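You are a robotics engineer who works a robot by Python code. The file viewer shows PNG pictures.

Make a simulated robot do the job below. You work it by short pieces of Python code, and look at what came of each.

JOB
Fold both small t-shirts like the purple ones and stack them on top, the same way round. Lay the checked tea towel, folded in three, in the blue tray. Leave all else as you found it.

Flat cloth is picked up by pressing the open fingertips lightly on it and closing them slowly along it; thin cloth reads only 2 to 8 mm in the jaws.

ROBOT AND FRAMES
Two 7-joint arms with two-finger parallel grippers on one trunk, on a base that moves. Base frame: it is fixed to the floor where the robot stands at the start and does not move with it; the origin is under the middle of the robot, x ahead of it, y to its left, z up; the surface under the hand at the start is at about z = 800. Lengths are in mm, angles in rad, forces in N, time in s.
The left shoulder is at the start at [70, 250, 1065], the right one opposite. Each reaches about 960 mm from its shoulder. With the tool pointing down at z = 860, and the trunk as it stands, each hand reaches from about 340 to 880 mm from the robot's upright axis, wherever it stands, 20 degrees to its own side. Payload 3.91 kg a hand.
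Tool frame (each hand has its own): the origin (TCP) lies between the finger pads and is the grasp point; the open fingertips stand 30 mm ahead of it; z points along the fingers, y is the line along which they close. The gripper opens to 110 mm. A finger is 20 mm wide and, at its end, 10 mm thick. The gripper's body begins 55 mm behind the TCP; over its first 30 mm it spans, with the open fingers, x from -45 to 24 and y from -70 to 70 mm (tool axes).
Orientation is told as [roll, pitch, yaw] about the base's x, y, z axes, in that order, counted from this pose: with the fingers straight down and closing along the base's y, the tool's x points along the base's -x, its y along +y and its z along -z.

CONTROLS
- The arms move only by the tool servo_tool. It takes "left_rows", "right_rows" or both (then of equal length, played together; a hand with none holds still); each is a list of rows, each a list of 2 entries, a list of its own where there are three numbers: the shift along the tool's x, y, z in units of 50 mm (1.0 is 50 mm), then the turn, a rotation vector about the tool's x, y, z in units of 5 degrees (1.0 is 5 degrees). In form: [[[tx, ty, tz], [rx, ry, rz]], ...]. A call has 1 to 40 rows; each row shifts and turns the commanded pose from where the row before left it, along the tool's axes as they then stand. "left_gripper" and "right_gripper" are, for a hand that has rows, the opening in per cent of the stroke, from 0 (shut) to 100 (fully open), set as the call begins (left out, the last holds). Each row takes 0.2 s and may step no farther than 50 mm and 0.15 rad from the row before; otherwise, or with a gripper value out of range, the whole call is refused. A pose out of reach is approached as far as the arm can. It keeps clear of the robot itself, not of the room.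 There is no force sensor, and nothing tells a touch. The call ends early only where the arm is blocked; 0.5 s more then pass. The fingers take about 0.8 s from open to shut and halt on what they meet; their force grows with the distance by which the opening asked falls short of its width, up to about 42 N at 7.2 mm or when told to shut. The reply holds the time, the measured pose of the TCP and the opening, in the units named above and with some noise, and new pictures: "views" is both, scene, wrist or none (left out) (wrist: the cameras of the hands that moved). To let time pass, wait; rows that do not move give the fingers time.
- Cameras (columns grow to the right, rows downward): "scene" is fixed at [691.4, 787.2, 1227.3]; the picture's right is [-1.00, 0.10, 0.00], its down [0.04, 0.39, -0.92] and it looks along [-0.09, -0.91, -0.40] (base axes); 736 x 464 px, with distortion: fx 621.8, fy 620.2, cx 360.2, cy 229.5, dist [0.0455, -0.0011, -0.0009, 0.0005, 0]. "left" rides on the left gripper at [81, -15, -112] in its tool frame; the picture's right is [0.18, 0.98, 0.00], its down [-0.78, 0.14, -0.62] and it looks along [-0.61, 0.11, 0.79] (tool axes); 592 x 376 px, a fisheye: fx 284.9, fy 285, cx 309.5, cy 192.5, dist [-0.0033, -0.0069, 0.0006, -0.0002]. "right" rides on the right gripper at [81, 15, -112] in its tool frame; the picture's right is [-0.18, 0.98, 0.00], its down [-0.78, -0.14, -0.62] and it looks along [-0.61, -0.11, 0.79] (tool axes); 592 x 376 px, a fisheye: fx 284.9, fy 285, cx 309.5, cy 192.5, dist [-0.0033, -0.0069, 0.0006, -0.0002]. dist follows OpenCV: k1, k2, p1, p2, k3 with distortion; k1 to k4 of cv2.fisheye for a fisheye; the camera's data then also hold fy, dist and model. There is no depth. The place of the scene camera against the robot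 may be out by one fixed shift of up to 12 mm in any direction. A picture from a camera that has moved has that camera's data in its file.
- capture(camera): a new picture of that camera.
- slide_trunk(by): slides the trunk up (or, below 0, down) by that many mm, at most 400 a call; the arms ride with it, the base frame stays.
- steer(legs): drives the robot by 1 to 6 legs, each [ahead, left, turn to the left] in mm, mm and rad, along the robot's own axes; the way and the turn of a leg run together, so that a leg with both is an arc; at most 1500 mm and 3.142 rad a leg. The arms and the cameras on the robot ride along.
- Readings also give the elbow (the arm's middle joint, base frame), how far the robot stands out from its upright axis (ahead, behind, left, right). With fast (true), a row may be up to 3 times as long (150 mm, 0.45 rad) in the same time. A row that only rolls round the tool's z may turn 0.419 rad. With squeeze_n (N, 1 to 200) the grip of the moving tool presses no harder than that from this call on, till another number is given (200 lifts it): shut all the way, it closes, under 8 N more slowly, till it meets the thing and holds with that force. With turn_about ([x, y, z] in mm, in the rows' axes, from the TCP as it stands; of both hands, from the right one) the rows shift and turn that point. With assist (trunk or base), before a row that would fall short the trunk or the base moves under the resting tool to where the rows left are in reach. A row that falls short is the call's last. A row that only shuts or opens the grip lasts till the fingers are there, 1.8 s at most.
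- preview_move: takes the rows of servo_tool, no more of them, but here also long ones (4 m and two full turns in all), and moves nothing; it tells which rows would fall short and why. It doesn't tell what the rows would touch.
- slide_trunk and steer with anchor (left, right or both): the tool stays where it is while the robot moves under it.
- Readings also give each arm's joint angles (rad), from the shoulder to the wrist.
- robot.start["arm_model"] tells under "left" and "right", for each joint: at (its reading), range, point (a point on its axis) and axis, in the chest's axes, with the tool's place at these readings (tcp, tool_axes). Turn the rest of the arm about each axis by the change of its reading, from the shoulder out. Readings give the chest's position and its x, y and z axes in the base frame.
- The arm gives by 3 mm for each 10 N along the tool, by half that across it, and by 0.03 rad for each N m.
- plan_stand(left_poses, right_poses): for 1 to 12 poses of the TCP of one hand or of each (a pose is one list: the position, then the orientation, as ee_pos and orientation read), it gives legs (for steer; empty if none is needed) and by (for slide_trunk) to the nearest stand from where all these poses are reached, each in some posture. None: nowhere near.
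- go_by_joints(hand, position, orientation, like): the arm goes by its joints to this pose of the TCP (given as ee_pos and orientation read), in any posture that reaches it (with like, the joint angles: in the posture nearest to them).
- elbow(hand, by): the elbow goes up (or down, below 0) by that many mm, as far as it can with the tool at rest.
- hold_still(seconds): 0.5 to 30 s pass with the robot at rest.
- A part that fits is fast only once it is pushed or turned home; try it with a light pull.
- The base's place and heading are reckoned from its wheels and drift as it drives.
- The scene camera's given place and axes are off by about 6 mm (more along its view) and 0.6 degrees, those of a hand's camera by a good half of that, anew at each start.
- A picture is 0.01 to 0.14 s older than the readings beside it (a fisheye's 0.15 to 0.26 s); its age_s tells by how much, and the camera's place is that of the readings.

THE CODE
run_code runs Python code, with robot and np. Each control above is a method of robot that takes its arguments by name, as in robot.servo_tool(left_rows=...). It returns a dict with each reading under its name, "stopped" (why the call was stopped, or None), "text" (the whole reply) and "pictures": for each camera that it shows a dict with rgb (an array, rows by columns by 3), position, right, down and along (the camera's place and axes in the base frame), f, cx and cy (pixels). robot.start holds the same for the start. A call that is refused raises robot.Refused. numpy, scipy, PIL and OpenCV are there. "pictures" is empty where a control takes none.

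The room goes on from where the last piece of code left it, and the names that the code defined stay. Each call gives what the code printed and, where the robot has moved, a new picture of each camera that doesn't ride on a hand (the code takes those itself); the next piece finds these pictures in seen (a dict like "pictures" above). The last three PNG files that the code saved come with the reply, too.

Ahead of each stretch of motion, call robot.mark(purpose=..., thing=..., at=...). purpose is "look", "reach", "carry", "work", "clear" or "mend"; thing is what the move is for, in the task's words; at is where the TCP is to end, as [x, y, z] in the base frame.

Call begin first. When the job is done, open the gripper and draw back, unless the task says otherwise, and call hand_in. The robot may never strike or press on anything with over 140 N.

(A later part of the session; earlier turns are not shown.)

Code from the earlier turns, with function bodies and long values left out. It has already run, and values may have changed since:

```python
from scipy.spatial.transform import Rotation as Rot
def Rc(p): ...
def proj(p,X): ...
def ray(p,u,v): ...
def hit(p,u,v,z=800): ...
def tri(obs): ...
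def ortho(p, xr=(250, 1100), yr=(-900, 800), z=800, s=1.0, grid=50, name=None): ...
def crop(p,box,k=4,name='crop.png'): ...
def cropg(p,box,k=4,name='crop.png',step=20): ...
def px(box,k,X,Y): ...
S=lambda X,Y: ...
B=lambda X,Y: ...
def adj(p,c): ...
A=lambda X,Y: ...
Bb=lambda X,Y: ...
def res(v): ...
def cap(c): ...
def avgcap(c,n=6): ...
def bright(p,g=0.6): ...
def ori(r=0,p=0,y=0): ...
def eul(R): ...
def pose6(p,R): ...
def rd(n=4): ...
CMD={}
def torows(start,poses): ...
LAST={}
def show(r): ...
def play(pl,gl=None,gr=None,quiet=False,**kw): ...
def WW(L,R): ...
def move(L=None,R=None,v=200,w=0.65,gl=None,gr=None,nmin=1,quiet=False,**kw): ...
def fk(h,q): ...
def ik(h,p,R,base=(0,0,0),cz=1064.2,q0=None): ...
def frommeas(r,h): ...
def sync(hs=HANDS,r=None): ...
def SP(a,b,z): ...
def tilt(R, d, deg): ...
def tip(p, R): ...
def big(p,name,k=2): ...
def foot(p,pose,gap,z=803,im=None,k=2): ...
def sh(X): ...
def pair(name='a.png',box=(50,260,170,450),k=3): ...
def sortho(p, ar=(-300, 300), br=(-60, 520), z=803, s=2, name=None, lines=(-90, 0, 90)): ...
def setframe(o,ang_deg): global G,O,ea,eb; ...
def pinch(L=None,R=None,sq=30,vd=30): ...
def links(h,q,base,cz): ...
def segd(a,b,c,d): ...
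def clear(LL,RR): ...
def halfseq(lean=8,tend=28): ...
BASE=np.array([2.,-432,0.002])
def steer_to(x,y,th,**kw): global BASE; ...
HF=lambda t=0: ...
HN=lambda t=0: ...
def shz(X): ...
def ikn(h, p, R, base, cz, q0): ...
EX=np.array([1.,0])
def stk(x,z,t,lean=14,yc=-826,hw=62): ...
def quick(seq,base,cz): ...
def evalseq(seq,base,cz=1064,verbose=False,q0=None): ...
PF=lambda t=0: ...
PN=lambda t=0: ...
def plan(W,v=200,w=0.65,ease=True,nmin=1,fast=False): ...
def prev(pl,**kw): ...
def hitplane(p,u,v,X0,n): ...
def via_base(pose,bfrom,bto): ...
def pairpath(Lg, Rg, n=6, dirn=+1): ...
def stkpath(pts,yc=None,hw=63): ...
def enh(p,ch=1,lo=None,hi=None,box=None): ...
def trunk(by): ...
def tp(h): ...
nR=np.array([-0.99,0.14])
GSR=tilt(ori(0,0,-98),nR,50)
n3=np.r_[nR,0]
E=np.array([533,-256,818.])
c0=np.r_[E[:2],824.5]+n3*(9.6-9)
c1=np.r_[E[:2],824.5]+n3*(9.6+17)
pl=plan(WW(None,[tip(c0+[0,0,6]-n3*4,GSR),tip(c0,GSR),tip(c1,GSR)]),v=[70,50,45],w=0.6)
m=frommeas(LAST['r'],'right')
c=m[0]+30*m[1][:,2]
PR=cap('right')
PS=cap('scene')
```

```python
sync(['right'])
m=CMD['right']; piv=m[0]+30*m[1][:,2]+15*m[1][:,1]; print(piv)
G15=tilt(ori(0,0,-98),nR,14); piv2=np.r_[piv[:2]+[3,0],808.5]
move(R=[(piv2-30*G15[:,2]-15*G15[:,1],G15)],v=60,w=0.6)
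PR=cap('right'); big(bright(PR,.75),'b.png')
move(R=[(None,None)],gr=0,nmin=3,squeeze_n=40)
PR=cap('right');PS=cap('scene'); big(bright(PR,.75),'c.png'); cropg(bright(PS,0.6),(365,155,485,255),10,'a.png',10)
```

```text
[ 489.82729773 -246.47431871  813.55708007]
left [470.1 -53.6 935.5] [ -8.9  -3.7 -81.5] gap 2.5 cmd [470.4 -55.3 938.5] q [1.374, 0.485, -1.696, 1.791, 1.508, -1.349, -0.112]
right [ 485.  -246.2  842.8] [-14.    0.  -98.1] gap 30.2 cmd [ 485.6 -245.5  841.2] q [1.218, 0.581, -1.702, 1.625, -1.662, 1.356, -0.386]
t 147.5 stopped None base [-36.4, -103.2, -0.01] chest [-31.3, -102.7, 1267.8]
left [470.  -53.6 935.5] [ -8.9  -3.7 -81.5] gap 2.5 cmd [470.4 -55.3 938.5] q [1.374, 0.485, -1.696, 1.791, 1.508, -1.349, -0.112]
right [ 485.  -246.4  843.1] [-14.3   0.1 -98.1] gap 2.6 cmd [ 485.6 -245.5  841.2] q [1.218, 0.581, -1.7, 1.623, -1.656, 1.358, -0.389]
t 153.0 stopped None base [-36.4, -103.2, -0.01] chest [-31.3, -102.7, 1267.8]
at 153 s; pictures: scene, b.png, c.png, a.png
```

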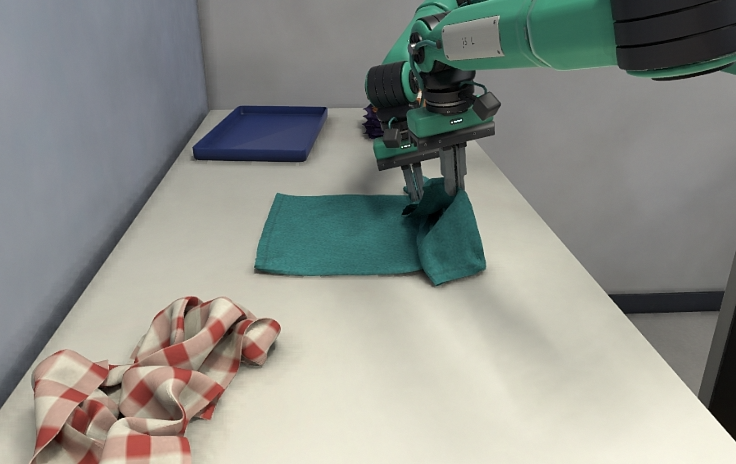

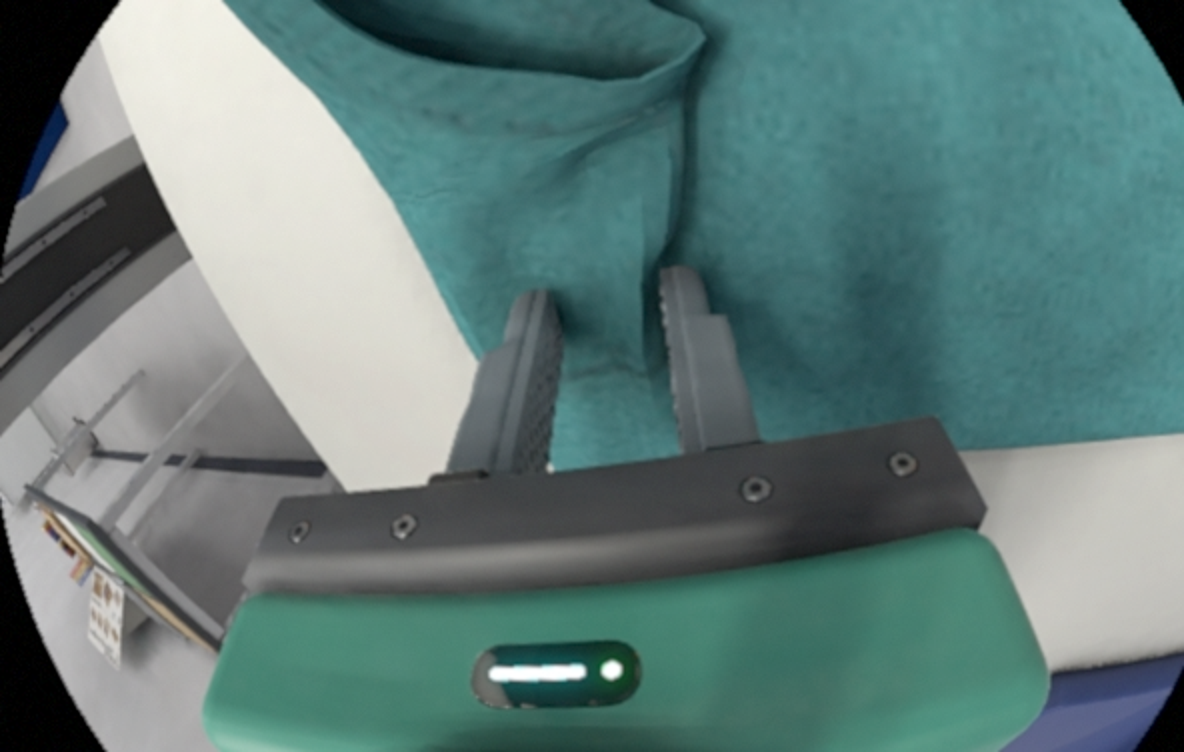

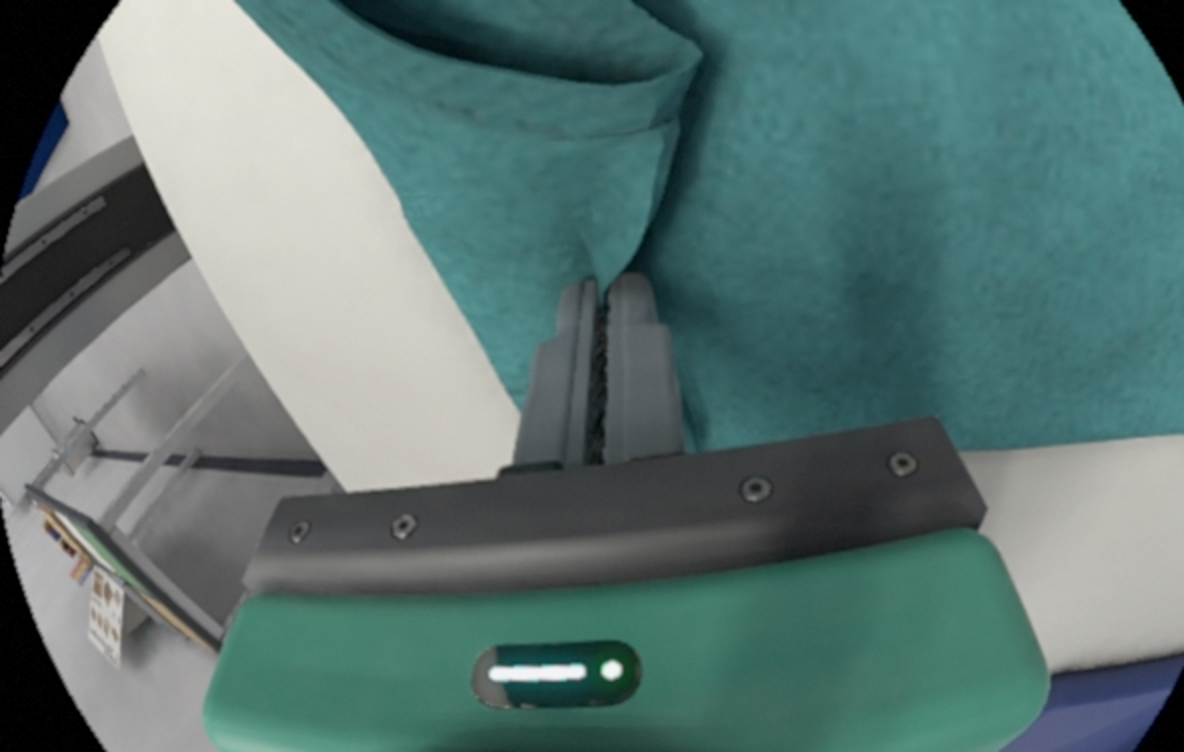

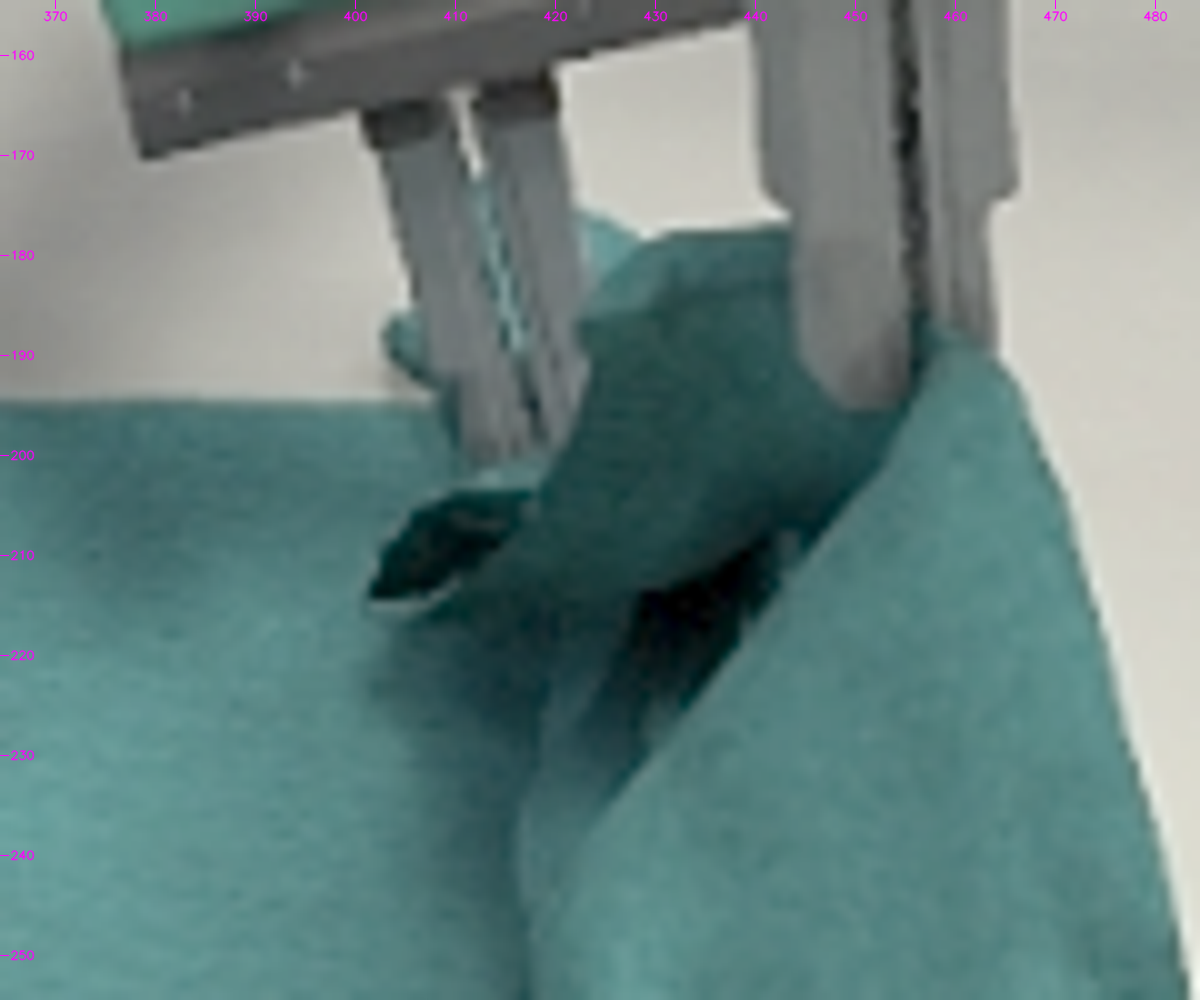

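```python
robot.mark(purpose="work",thing="teal t-shirt",at=[325,-247,848])
Ls=[tip([452,-46,903],tilt(ori(0,0,-86),EX,-3)),tip([422,-33,888],tilt(ori(0,0,-90),EX,8)),tip([387,-23,853],tilt(ori(0,0,-94),EX,18)),tip([360,-19,820],tilt(ori(0,0,-96),EX,26))]
Rs=[tip([455,-246,862],tilt(ori(0,0,-97),EX,-4)),tip([410,-246,882],tilt(ori(0,0,-96),EX,8)),tip([366,-245,852],tilt(ori(0,0,-96),EX,18)),tip([338,-244,820],tilt(ori(0,0,-96),EX,26))]
pl=plan(WW(Ls,Rs),v=120)
if prev(pl):
    play(pl)
    PS=cap('scene');PL=cap('left');PR=cap('right'); big(bright(PL,.75),'b.png'); big(bright(PR,.75),'c.png'); ortho(bright(PS,.6),xr=(250,850),yr=(-480,200),z=803,s=1.7,name='a.png')
```

```text
11 rows: every row is in reach
left [344.5 -18.3 846.2] [ 26.    3.3 -94.9] gap 2.5 cmd [346.8 -19.  847. ] q [1.223, 0.473, -2.079, 2.232, 0.471, -1.489, 0.361]
right [ 323.7 -245.1  848. ] [ 25.8   2.2 -95.6] gap 2.3 cmd [ 324.8 -244.   847. ] q [1.08, 0.691, -1.981, 2.335, -2.801, 1.496, 0.4]
t 155.6 stopped None base [-36.4, -103.2, -0.01] chest [-33.8, -101.5, 1266.4]
at 156 s; pictures: scene, b.png, c.png, a.png
```

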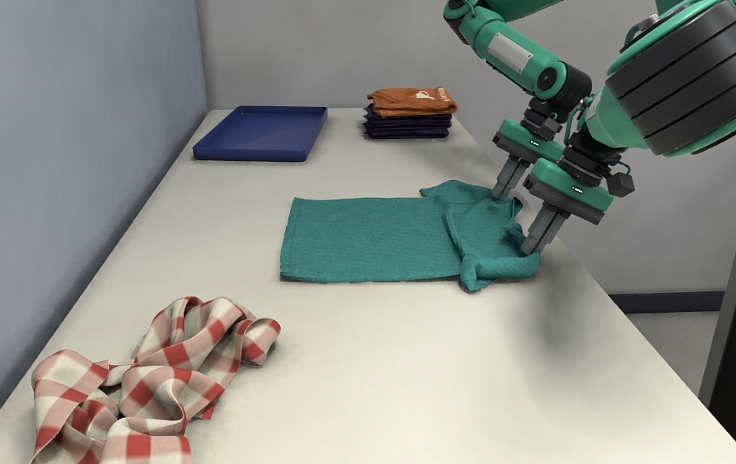

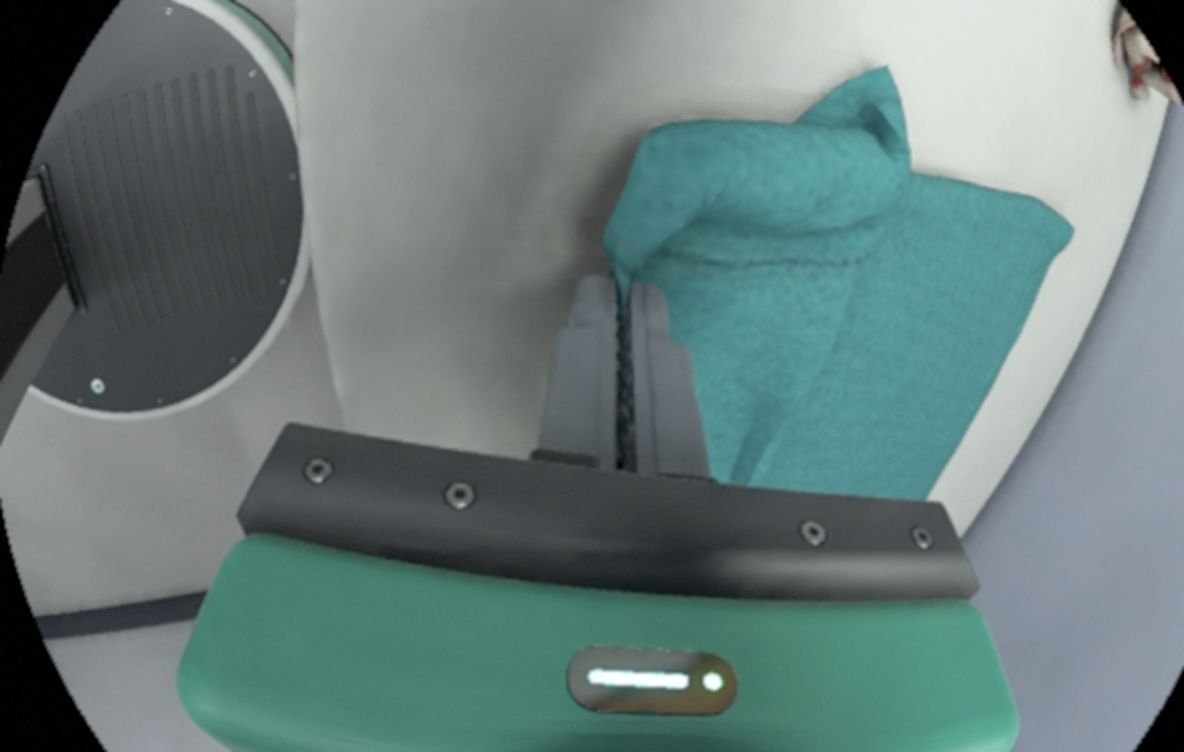

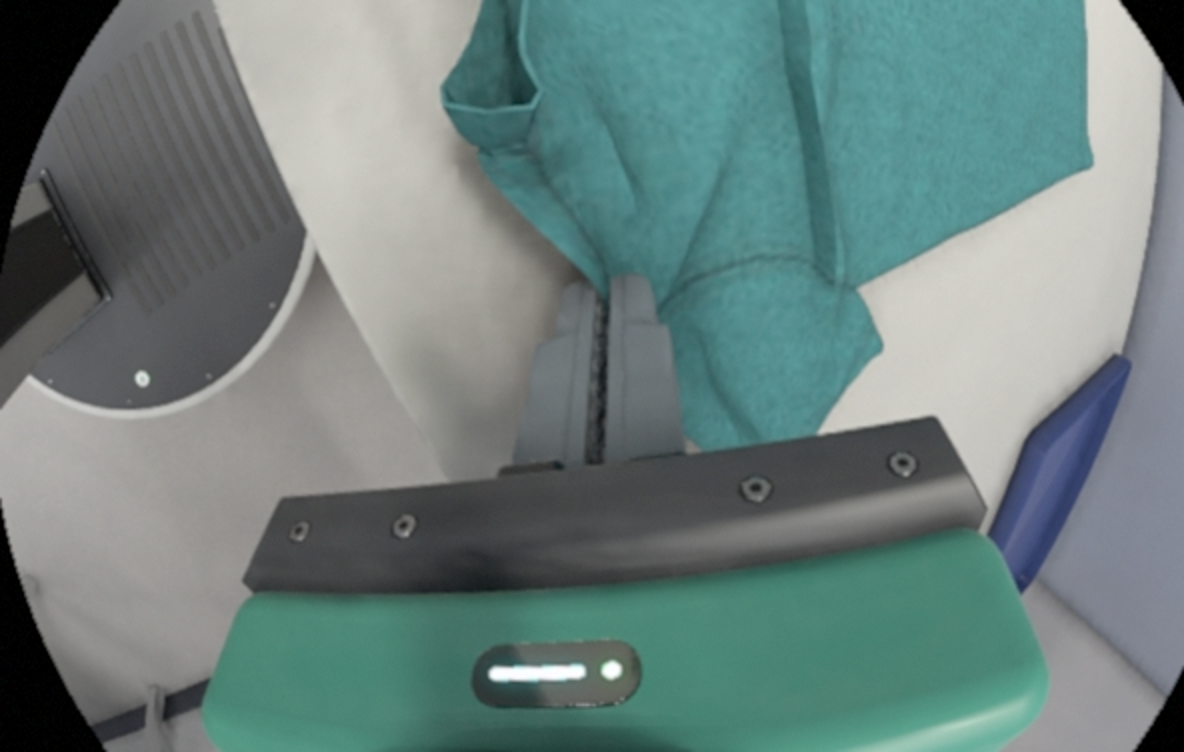

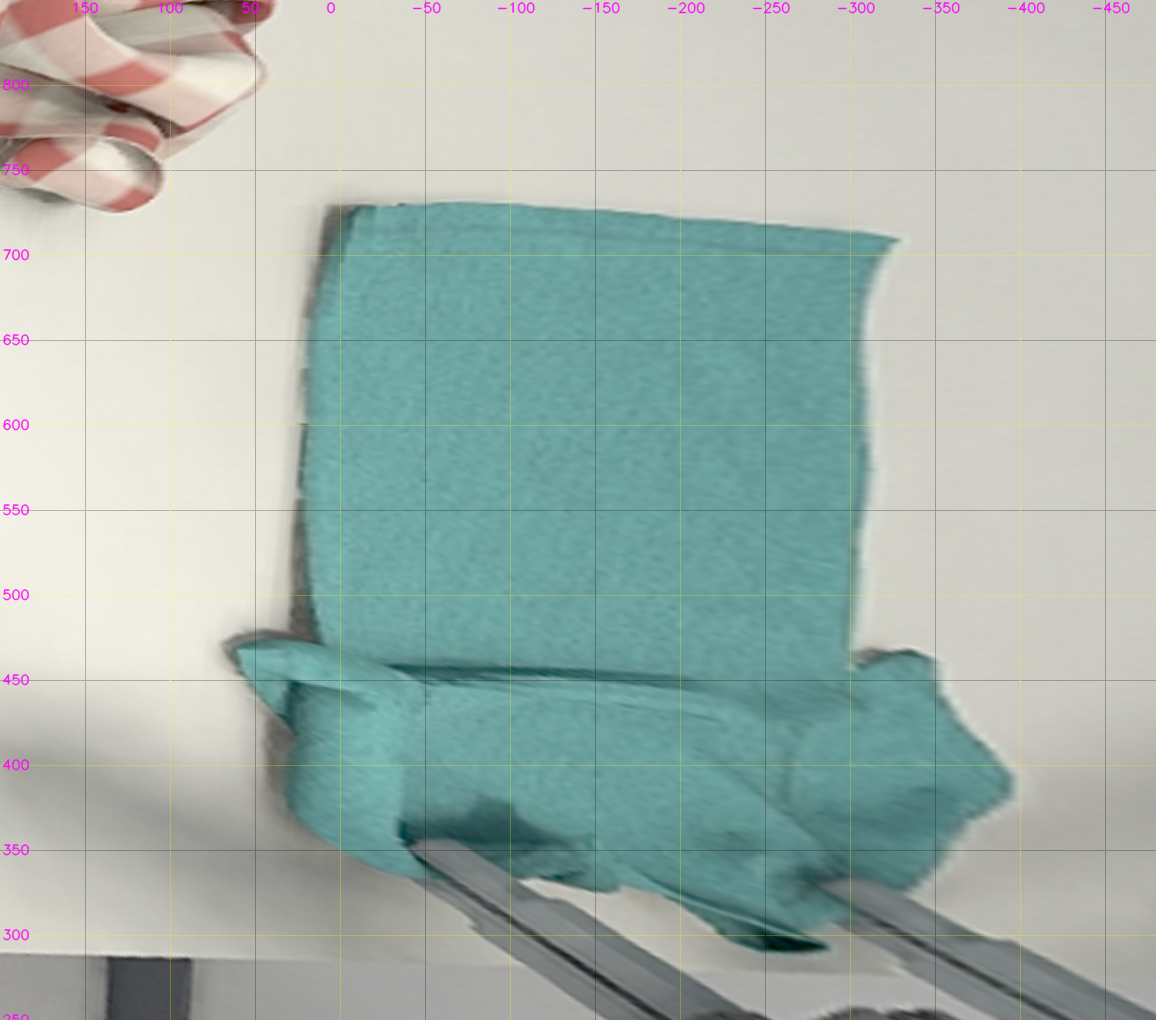

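```python
import inspect
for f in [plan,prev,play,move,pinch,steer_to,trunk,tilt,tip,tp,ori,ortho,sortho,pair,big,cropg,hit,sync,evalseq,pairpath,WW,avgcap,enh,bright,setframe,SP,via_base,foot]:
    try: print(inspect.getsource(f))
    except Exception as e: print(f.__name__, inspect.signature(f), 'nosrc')
print(LAST['r']['text'])
PS=avgcap('scene',4); PL=avgcap('left',4); PR=avgcap('right',4)
big(PS,'s.png',2); pair('p.png')
```

```text
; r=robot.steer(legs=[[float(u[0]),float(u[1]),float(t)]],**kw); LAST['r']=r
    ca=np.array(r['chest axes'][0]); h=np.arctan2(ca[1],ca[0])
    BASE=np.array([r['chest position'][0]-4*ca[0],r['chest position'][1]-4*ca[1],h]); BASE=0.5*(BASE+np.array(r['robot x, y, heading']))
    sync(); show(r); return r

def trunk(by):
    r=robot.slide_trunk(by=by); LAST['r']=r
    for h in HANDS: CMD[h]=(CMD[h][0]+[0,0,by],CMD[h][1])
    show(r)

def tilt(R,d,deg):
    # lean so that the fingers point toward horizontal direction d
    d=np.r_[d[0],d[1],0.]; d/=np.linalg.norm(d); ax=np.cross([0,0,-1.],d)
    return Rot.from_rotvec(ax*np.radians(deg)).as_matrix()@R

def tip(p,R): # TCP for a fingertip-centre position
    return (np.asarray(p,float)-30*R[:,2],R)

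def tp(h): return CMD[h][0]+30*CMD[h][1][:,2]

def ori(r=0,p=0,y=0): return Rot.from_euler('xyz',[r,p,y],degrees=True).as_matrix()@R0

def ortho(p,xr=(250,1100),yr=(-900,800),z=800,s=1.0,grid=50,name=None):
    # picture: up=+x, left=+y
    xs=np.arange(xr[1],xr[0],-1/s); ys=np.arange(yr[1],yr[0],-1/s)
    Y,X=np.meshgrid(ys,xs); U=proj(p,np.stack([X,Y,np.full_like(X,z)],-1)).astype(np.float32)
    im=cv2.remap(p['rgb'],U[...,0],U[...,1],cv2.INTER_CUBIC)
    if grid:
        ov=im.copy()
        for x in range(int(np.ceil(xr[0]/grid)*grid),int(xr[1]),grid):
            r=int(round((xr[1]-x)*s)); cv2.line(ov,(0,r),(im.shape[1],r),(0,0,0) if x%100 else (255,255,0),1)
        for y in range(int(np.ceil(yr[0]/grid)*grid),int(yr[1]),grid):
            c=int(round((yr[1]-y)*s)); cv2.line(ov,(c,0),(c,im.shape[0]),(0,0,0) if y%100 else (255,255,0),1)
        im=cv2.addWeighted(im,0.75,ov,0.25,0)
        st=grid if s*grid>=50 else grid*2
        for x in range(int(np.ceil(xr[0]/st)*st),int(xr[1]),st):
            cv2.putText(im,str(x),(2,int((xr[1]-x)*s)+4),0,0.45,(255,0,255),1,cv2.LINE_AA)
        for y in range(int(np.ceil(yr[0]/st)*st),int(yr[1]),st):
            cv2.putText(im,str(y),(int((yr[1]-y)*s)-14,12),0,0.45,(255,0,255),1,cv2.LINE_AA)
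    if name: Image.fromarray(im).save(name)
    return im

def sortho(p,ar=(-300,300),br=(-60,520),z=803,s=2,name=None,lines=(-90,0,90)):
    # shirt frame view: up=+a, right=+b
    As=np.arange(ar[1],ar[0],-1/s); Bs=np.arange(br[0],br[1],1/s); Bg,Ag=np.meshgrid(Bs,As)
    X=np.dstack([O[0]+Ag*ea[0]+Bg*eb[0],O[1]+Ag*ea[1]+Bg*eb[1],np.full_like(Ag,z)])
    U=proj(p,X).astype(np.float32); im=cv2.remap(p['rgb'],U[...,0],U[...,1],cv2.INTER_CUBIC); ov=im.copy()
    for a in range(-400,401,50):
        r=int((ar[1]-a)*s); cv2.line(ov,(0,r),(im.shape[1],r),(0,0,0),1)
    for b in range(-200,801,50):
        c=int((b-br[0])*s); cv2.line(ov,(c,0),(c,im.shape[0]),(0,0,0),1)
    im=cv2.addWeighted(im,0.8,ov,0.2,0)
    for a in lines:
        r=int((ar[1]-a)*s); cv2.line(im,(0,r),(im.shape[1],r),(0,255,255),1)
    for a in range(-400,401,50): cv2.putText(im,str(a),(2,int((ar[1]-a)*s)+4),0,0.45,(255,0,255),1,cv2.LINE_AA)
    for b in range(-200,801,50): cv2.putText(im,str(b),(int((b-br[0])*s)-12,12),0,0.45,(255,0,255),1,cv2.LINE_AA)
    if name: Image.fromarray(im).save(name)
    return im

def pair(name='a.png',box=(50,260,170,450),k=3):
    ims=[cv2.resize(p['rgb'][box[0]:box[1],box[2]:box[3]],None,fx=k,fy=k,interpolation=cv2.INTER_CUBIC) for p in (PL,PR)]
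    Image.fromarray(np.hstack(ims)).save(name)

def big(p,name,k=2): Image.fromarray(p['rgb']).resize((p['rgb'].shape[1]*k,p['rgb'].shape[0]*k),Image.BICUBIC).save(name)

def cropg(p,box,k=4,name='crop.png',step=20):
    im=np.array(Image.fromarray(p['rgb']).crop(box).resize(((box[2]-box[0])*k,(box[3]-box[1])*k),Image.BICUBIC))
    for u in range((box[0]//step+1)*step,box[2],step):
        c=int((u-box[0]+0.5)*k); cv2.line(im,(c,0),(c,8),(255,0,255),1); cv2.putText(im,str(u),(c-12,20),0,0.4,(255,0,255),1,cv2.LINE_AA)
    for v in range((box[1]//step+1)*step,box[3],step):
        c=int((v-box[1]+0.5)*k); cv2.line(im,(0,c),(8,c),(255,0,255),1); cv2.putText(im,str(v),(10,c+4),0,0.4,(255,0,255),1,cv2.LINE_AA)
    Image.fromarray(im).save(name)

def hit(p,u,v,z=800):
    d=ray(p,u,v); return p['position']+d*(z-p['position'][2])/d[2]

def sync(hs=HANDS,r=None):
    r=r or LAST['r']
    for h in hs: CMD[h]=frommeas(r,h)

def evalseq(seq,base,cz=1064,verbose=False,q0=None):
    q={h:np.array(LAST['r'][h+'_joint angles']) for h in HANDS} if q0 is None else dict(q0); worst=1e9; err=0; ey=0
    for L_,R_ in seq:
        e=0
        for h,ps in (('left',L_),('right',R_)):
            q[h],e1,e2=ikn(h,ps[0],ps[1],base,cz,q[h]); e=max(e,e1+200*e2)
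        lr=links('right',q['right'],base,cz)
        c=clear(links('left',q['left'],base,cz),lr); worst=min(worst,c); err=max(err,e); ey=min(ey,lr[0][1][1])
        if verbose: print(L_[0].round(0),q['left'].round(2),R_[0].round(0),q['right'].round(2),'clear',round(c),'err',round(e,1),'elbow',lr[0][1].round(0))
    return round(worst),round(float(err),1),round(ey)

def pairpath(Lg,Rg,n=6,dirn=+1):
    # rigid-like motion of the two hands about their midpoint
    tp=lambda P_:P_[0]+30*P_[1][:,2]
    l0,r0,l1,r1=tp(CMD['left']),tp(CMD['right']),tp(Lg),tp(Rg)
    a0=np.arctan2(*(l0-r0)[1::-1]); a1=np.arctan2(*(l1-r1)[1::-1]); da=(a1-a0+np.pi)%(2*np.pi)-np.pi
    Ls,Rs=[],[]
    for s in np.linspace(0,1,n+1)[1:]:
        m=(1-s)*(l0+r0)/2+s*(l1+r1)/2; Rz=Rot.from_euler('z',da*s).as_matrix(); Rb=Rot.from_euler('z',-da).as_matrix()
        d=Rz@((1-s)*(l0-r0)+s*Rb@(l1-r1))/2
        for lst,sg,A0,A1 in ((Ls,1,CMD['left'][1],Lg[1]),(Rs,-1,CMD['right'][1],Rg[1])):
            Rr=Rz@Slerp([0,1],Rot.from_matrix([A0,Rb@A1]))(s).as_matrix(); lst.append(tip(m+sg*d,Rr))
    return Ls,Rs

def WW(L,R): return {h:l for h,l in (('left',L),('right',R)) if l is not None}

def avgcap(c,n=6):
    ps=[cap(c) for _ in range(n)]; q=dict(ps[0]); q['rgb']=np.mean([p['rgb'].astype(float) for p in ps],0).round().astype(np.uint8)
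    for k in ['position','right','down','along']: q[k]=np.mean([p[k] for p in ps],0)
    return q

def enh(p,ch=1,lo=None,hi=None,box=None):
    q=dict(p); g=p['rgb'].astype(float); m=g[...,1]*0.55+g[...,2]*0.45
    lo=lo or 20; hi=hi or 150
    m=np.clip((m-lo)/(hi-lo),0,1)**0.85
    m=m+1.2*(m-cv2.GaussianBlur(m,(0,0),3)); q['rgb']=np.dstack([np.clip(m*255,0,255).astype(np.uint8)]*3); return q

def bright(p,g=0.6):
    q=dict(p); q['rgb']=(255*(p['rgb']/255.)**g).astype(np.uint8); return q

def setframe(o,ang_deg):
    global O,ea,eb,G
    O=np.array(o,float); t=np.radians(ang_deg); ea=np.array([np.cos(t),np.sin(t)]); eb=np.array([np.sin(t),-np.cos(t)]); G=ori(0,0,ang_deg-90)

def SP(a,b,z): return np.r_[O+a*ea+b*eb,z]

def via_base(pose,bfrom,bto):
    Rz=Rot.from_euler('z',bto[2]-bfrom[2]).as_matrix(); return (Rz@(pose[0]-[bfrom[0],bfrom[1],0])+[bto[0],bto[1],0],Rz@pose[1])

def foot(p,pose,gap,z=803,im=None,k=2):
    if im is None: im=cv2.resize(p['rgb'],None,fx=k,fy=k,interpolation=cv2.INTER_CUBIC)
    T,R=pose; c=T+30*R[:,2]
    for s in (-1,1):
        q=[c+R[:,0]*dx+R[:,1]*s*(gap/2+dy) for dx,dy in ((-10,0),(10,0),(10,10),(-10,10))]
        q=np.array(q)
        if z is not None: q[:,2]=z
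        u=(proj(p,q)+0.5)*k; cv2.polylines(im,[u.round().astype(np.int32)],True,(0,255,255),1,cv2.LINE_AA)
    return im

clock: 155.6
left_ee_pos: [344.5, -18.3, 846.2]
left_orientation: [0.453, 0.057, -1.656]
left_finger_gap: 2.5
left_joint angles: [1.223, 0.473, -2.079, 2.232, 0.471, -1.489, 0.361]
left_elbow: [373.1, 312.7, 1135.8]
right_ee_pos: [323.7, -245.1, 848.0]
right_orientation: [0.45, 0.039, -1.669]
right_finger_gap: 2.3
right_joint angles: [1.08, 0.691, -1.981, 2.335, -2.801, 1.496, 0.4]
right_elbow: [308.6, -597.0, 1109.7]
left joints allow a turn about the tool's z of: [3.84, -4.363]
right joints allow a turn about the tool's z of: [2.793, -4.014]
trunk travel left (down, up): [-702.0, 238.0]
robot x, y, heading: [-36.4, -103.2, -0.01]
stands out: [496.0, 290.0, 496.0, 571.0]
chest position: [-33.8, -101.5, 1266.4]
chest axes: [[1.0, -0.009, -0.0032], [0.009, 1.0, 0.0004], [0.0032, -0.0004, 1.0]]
at 156 s; pictures: s.png, p.png
```

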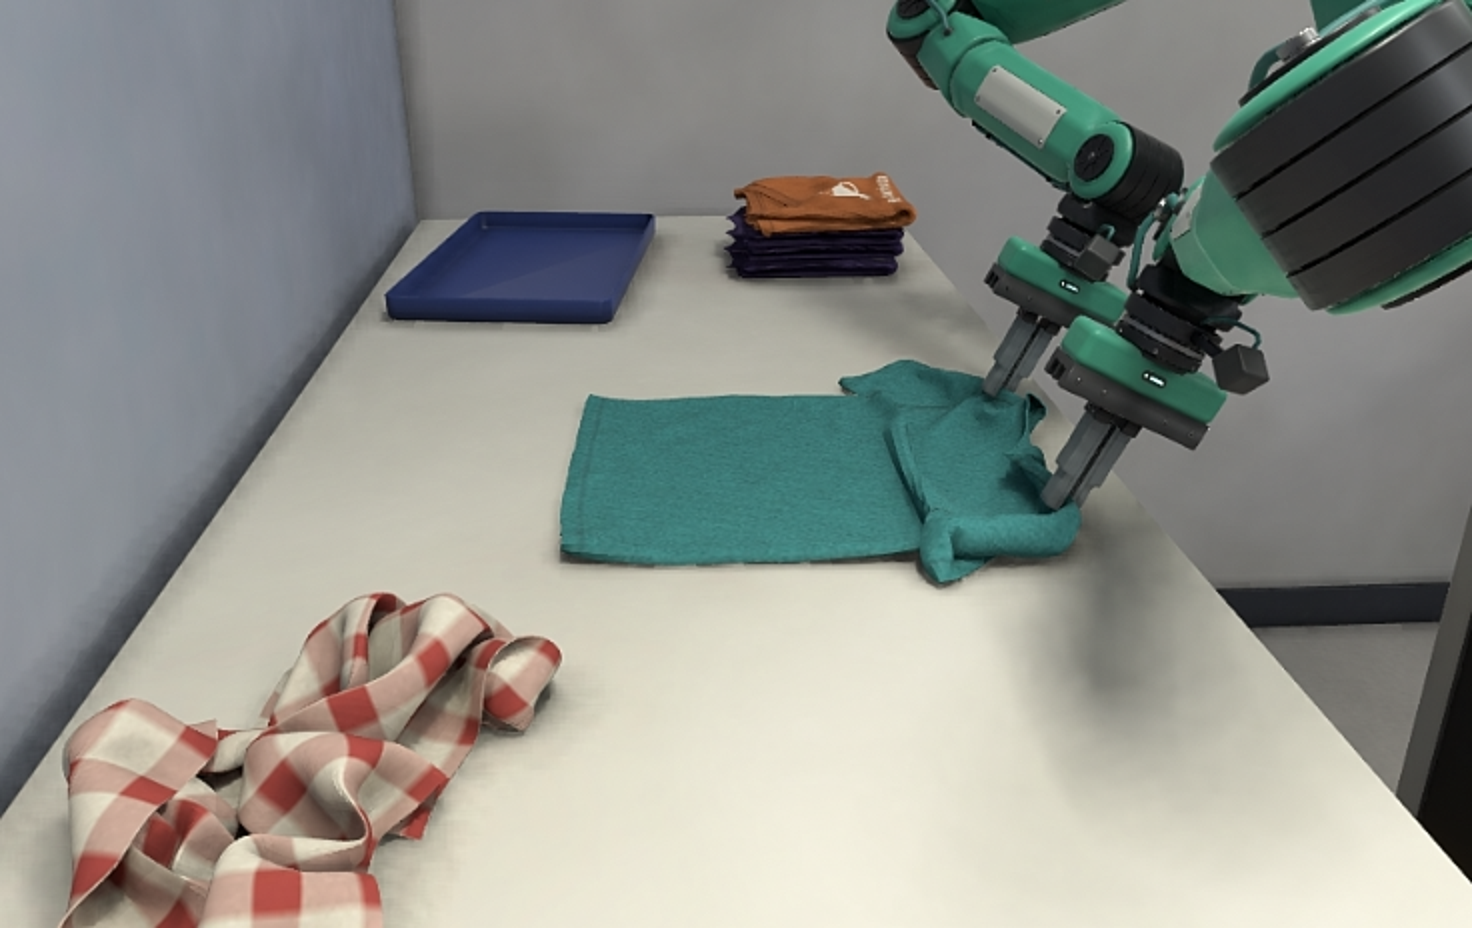

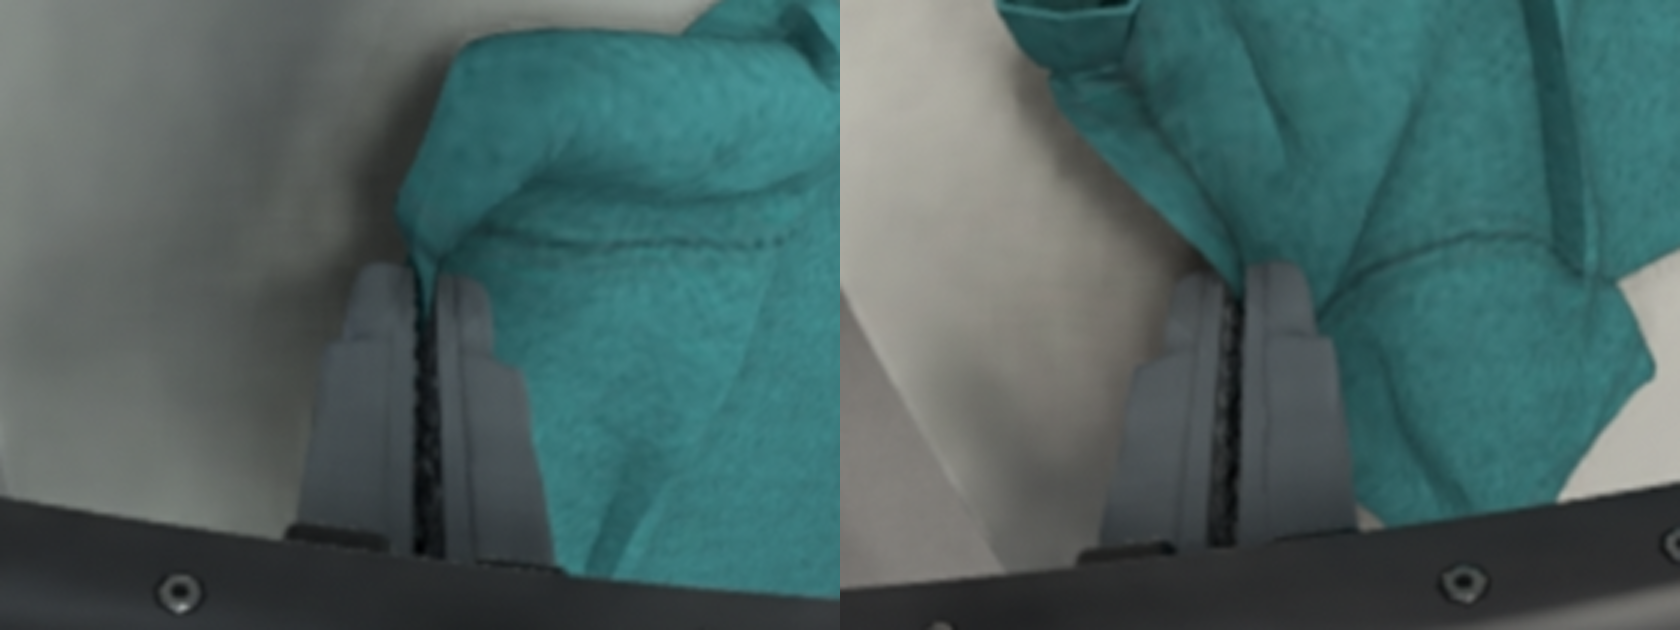

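```python
big(PL,'l.png',2); big(PR,'r.png',2); cropg(PS,(380,160,600,310),7,'c.png')
```

```text
at 156 s; pictures: l.png, r.png, c.png
```

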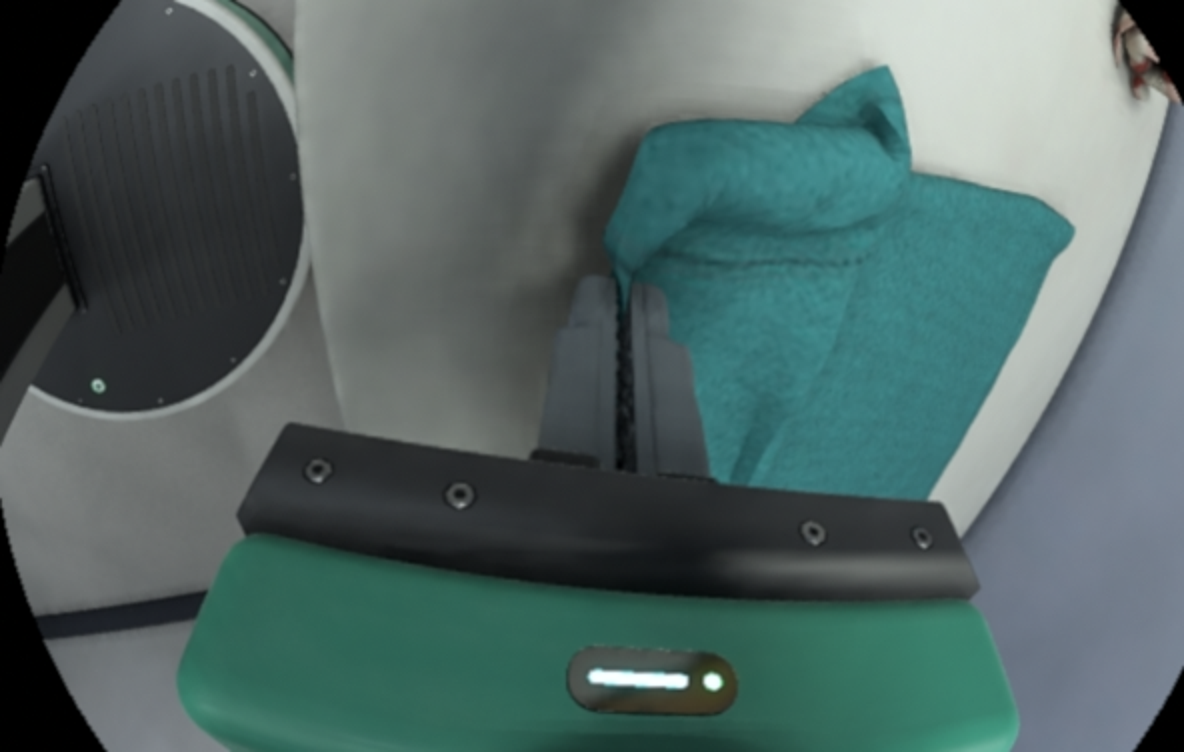

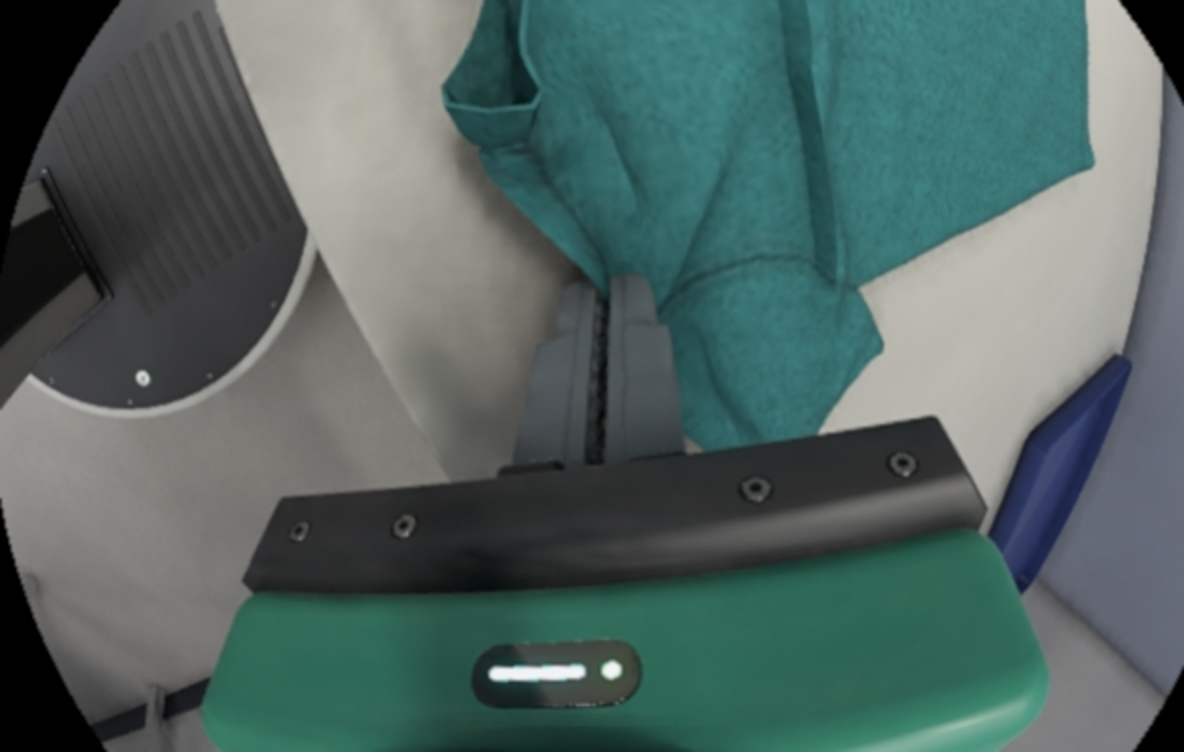

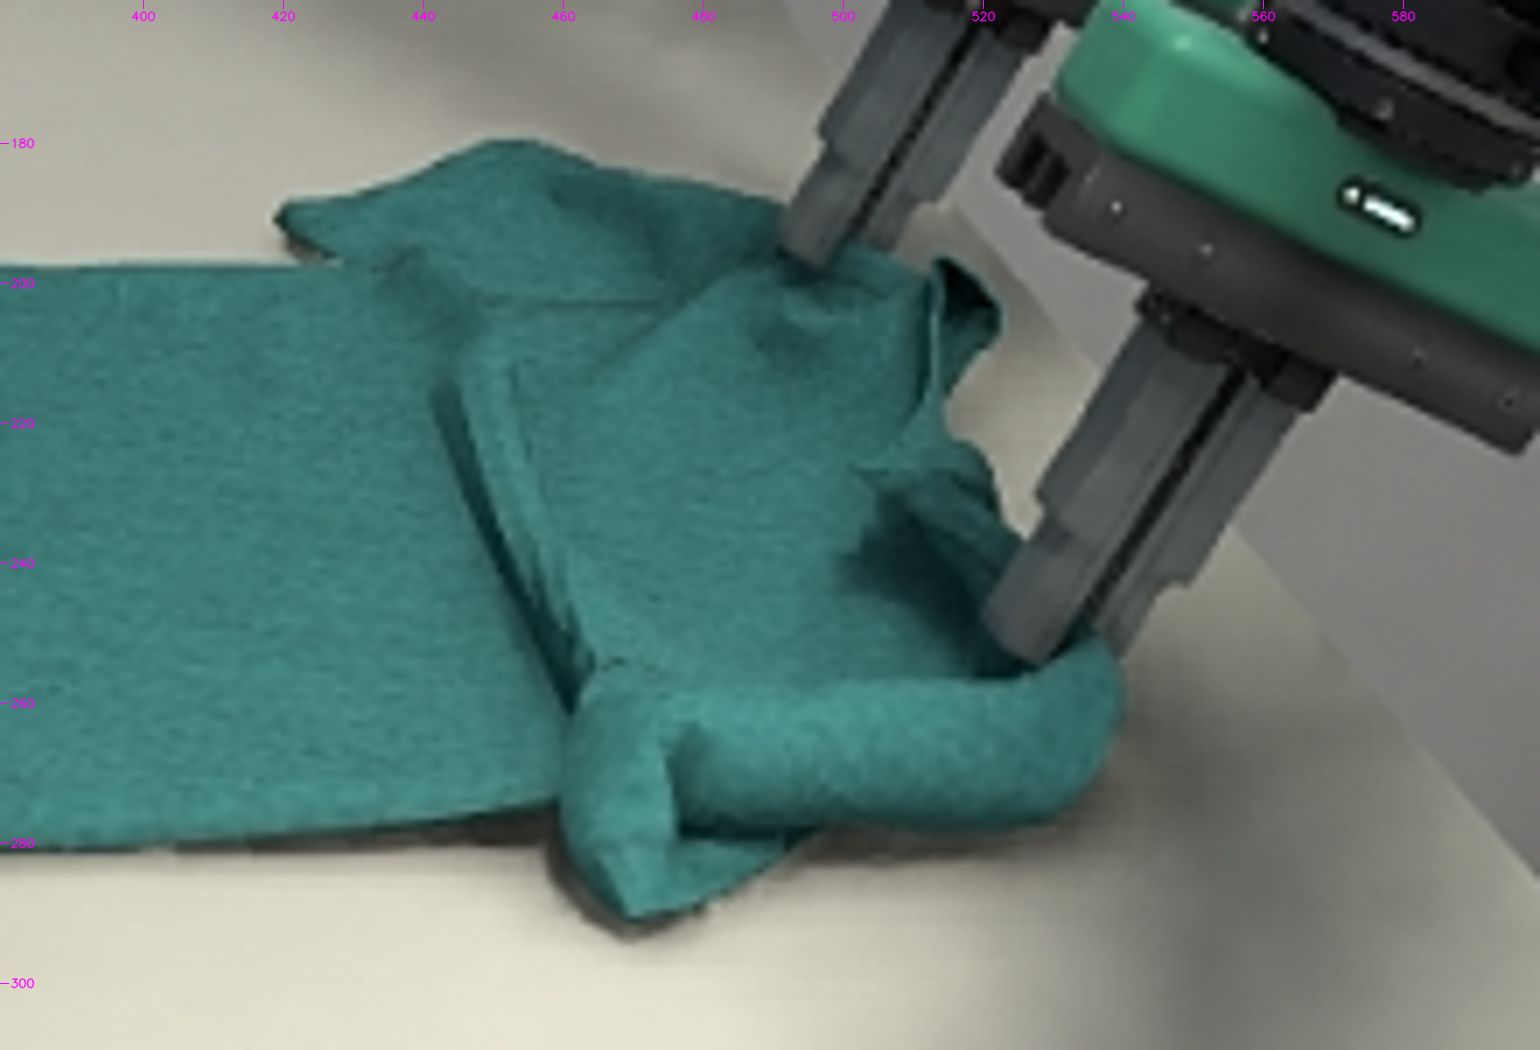

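```python
print(tp('left'),tp('right'))
def sho(x,z,tl,yc=-135,hw=114,yaw=-90,dyaw=0,lean=0,dz=0):
    out=[]
    t=np.radians(yaw+90); ex=np.array([np.cos(t),np.sin(t)]); ey=np.array([-np.sin(t),np.cos(t)])
    for s in (1,-1):
        R_=tilt(ori(0,0,yaw-s*dyaw),ex,tl)
        if lean: R_=Rot.from_rotvec(np.r_[ex,0]*np.radians(s*lean)).as_matrix()@R_
        out.append(tip(np.r_[np.array([x,yc])+s*hw*ey,z+s*dz],R_))
    return out
pts=[sho(385,915,24,-132,113,-95),sho(490,1040,20,-133,113,-93),sho(640,1160,16,-135,114,-91),sho(770,1222,14),sho(850,1228,14)]
pl=plan(WW([p[0] for p in pts],[p[1] for p in pts]),v=[200,230,230,190,120])
ok=prev(pl)
print(evalseq(list(zip(pl['left'],pl['right'])),BASE,1266))
if ok:
    robot.mark(purpose='mend',thing='teal t-shirt',at=[float(v) for v in pts[-1][0][0]])
    play(pl)
    PS=avgcap('scene',2); PL=cap('left'); PR=cap('right')
    big(PS,'s.png',2); big(PL,'l.png',2); big(PR,'r.png',2)
```

```text
[360. -19. 820.] [ 338. -244.  820.]
19 rows: left hand would fall short: row 18, 19 (row 18: the arm is stretched; short by 16.0 mm and 0.0 rad; no clear posture reaches the last pose from here; it does with the base 100.0 mm ahead and 0.0 to the left; it does with the tool turned by [0.0, -0.524, 0.0] rad about the base axes; with assist the robot looks for a place from which the rows are in reach)
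right hand would fall short: row 18, 19 (row 18: the arm is stretched; short by 13.0 mm and 0.0 rad; no clear posture reaches the last pose from here; it does with the base 100.0 mm ahead and 0.0 to the left; it does with the tool turned by [0.0, -0.524, 0.0] rad about the base axes; with assist the robot looks for a place from which the rows are in reach)
(64, 23.8, -610)
at 156 s; pictures: scene
```

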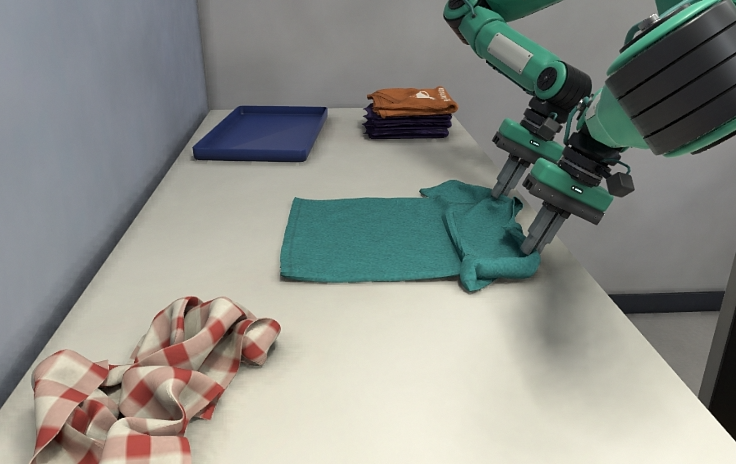

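```python
pts=[sho(385,915,26,-132,113,-95),sho(490,1040,26,-133,113,-93),sho(640,1160,26,-135,114,-91),sho(770,1218,26),sho(840,1224,26)]
pl=plan(WW([p[0] for p in pts],[p[1] for p in pts]),v=[200,230,230,190,120])
ok=prev(pl)
print(evalseq(list(zip(pl['left'],pl['right'])),BASE,1266))
if ok:
    robot.mark(purpose='mend',thing='teal t-shirt',at=[float(v) for v in pts[-1][0][0]])
    play(pl)
    PS=avgcap('scene',2); PL=cap('left'); PR=cap('right')
    big(PS,'s.png',2); big(PL,'l.png',2); big(PR,'r.png',2)
```

```text
19 rows: every row is in reach
(64, 0.0, -610)
left [ 823.9  -20.5 1249.6] [ 26.    0.5 -89.8] gap 2.5 cmd [ 826.8  -21.  1251. ] q [1.787, 0.115, -1.555, 0.709, 1.408, -1.388, -0.958]
right [ 825.7 -248.3 1251.6] [ 26.   -0.1 -90.2] gap 2.3 cmd [ 826.8 -249.  1251. ] q [1.756, 0.211, -1.459, 0.759, -1.794, 1.41, -1.025]
t 160.3 stopped None base [-36.4, -103.2, -0.01] chest [-29.4, -100.8, 1265.9]
at 160 s; pictures: scene, s.png, l.png, r.png
```

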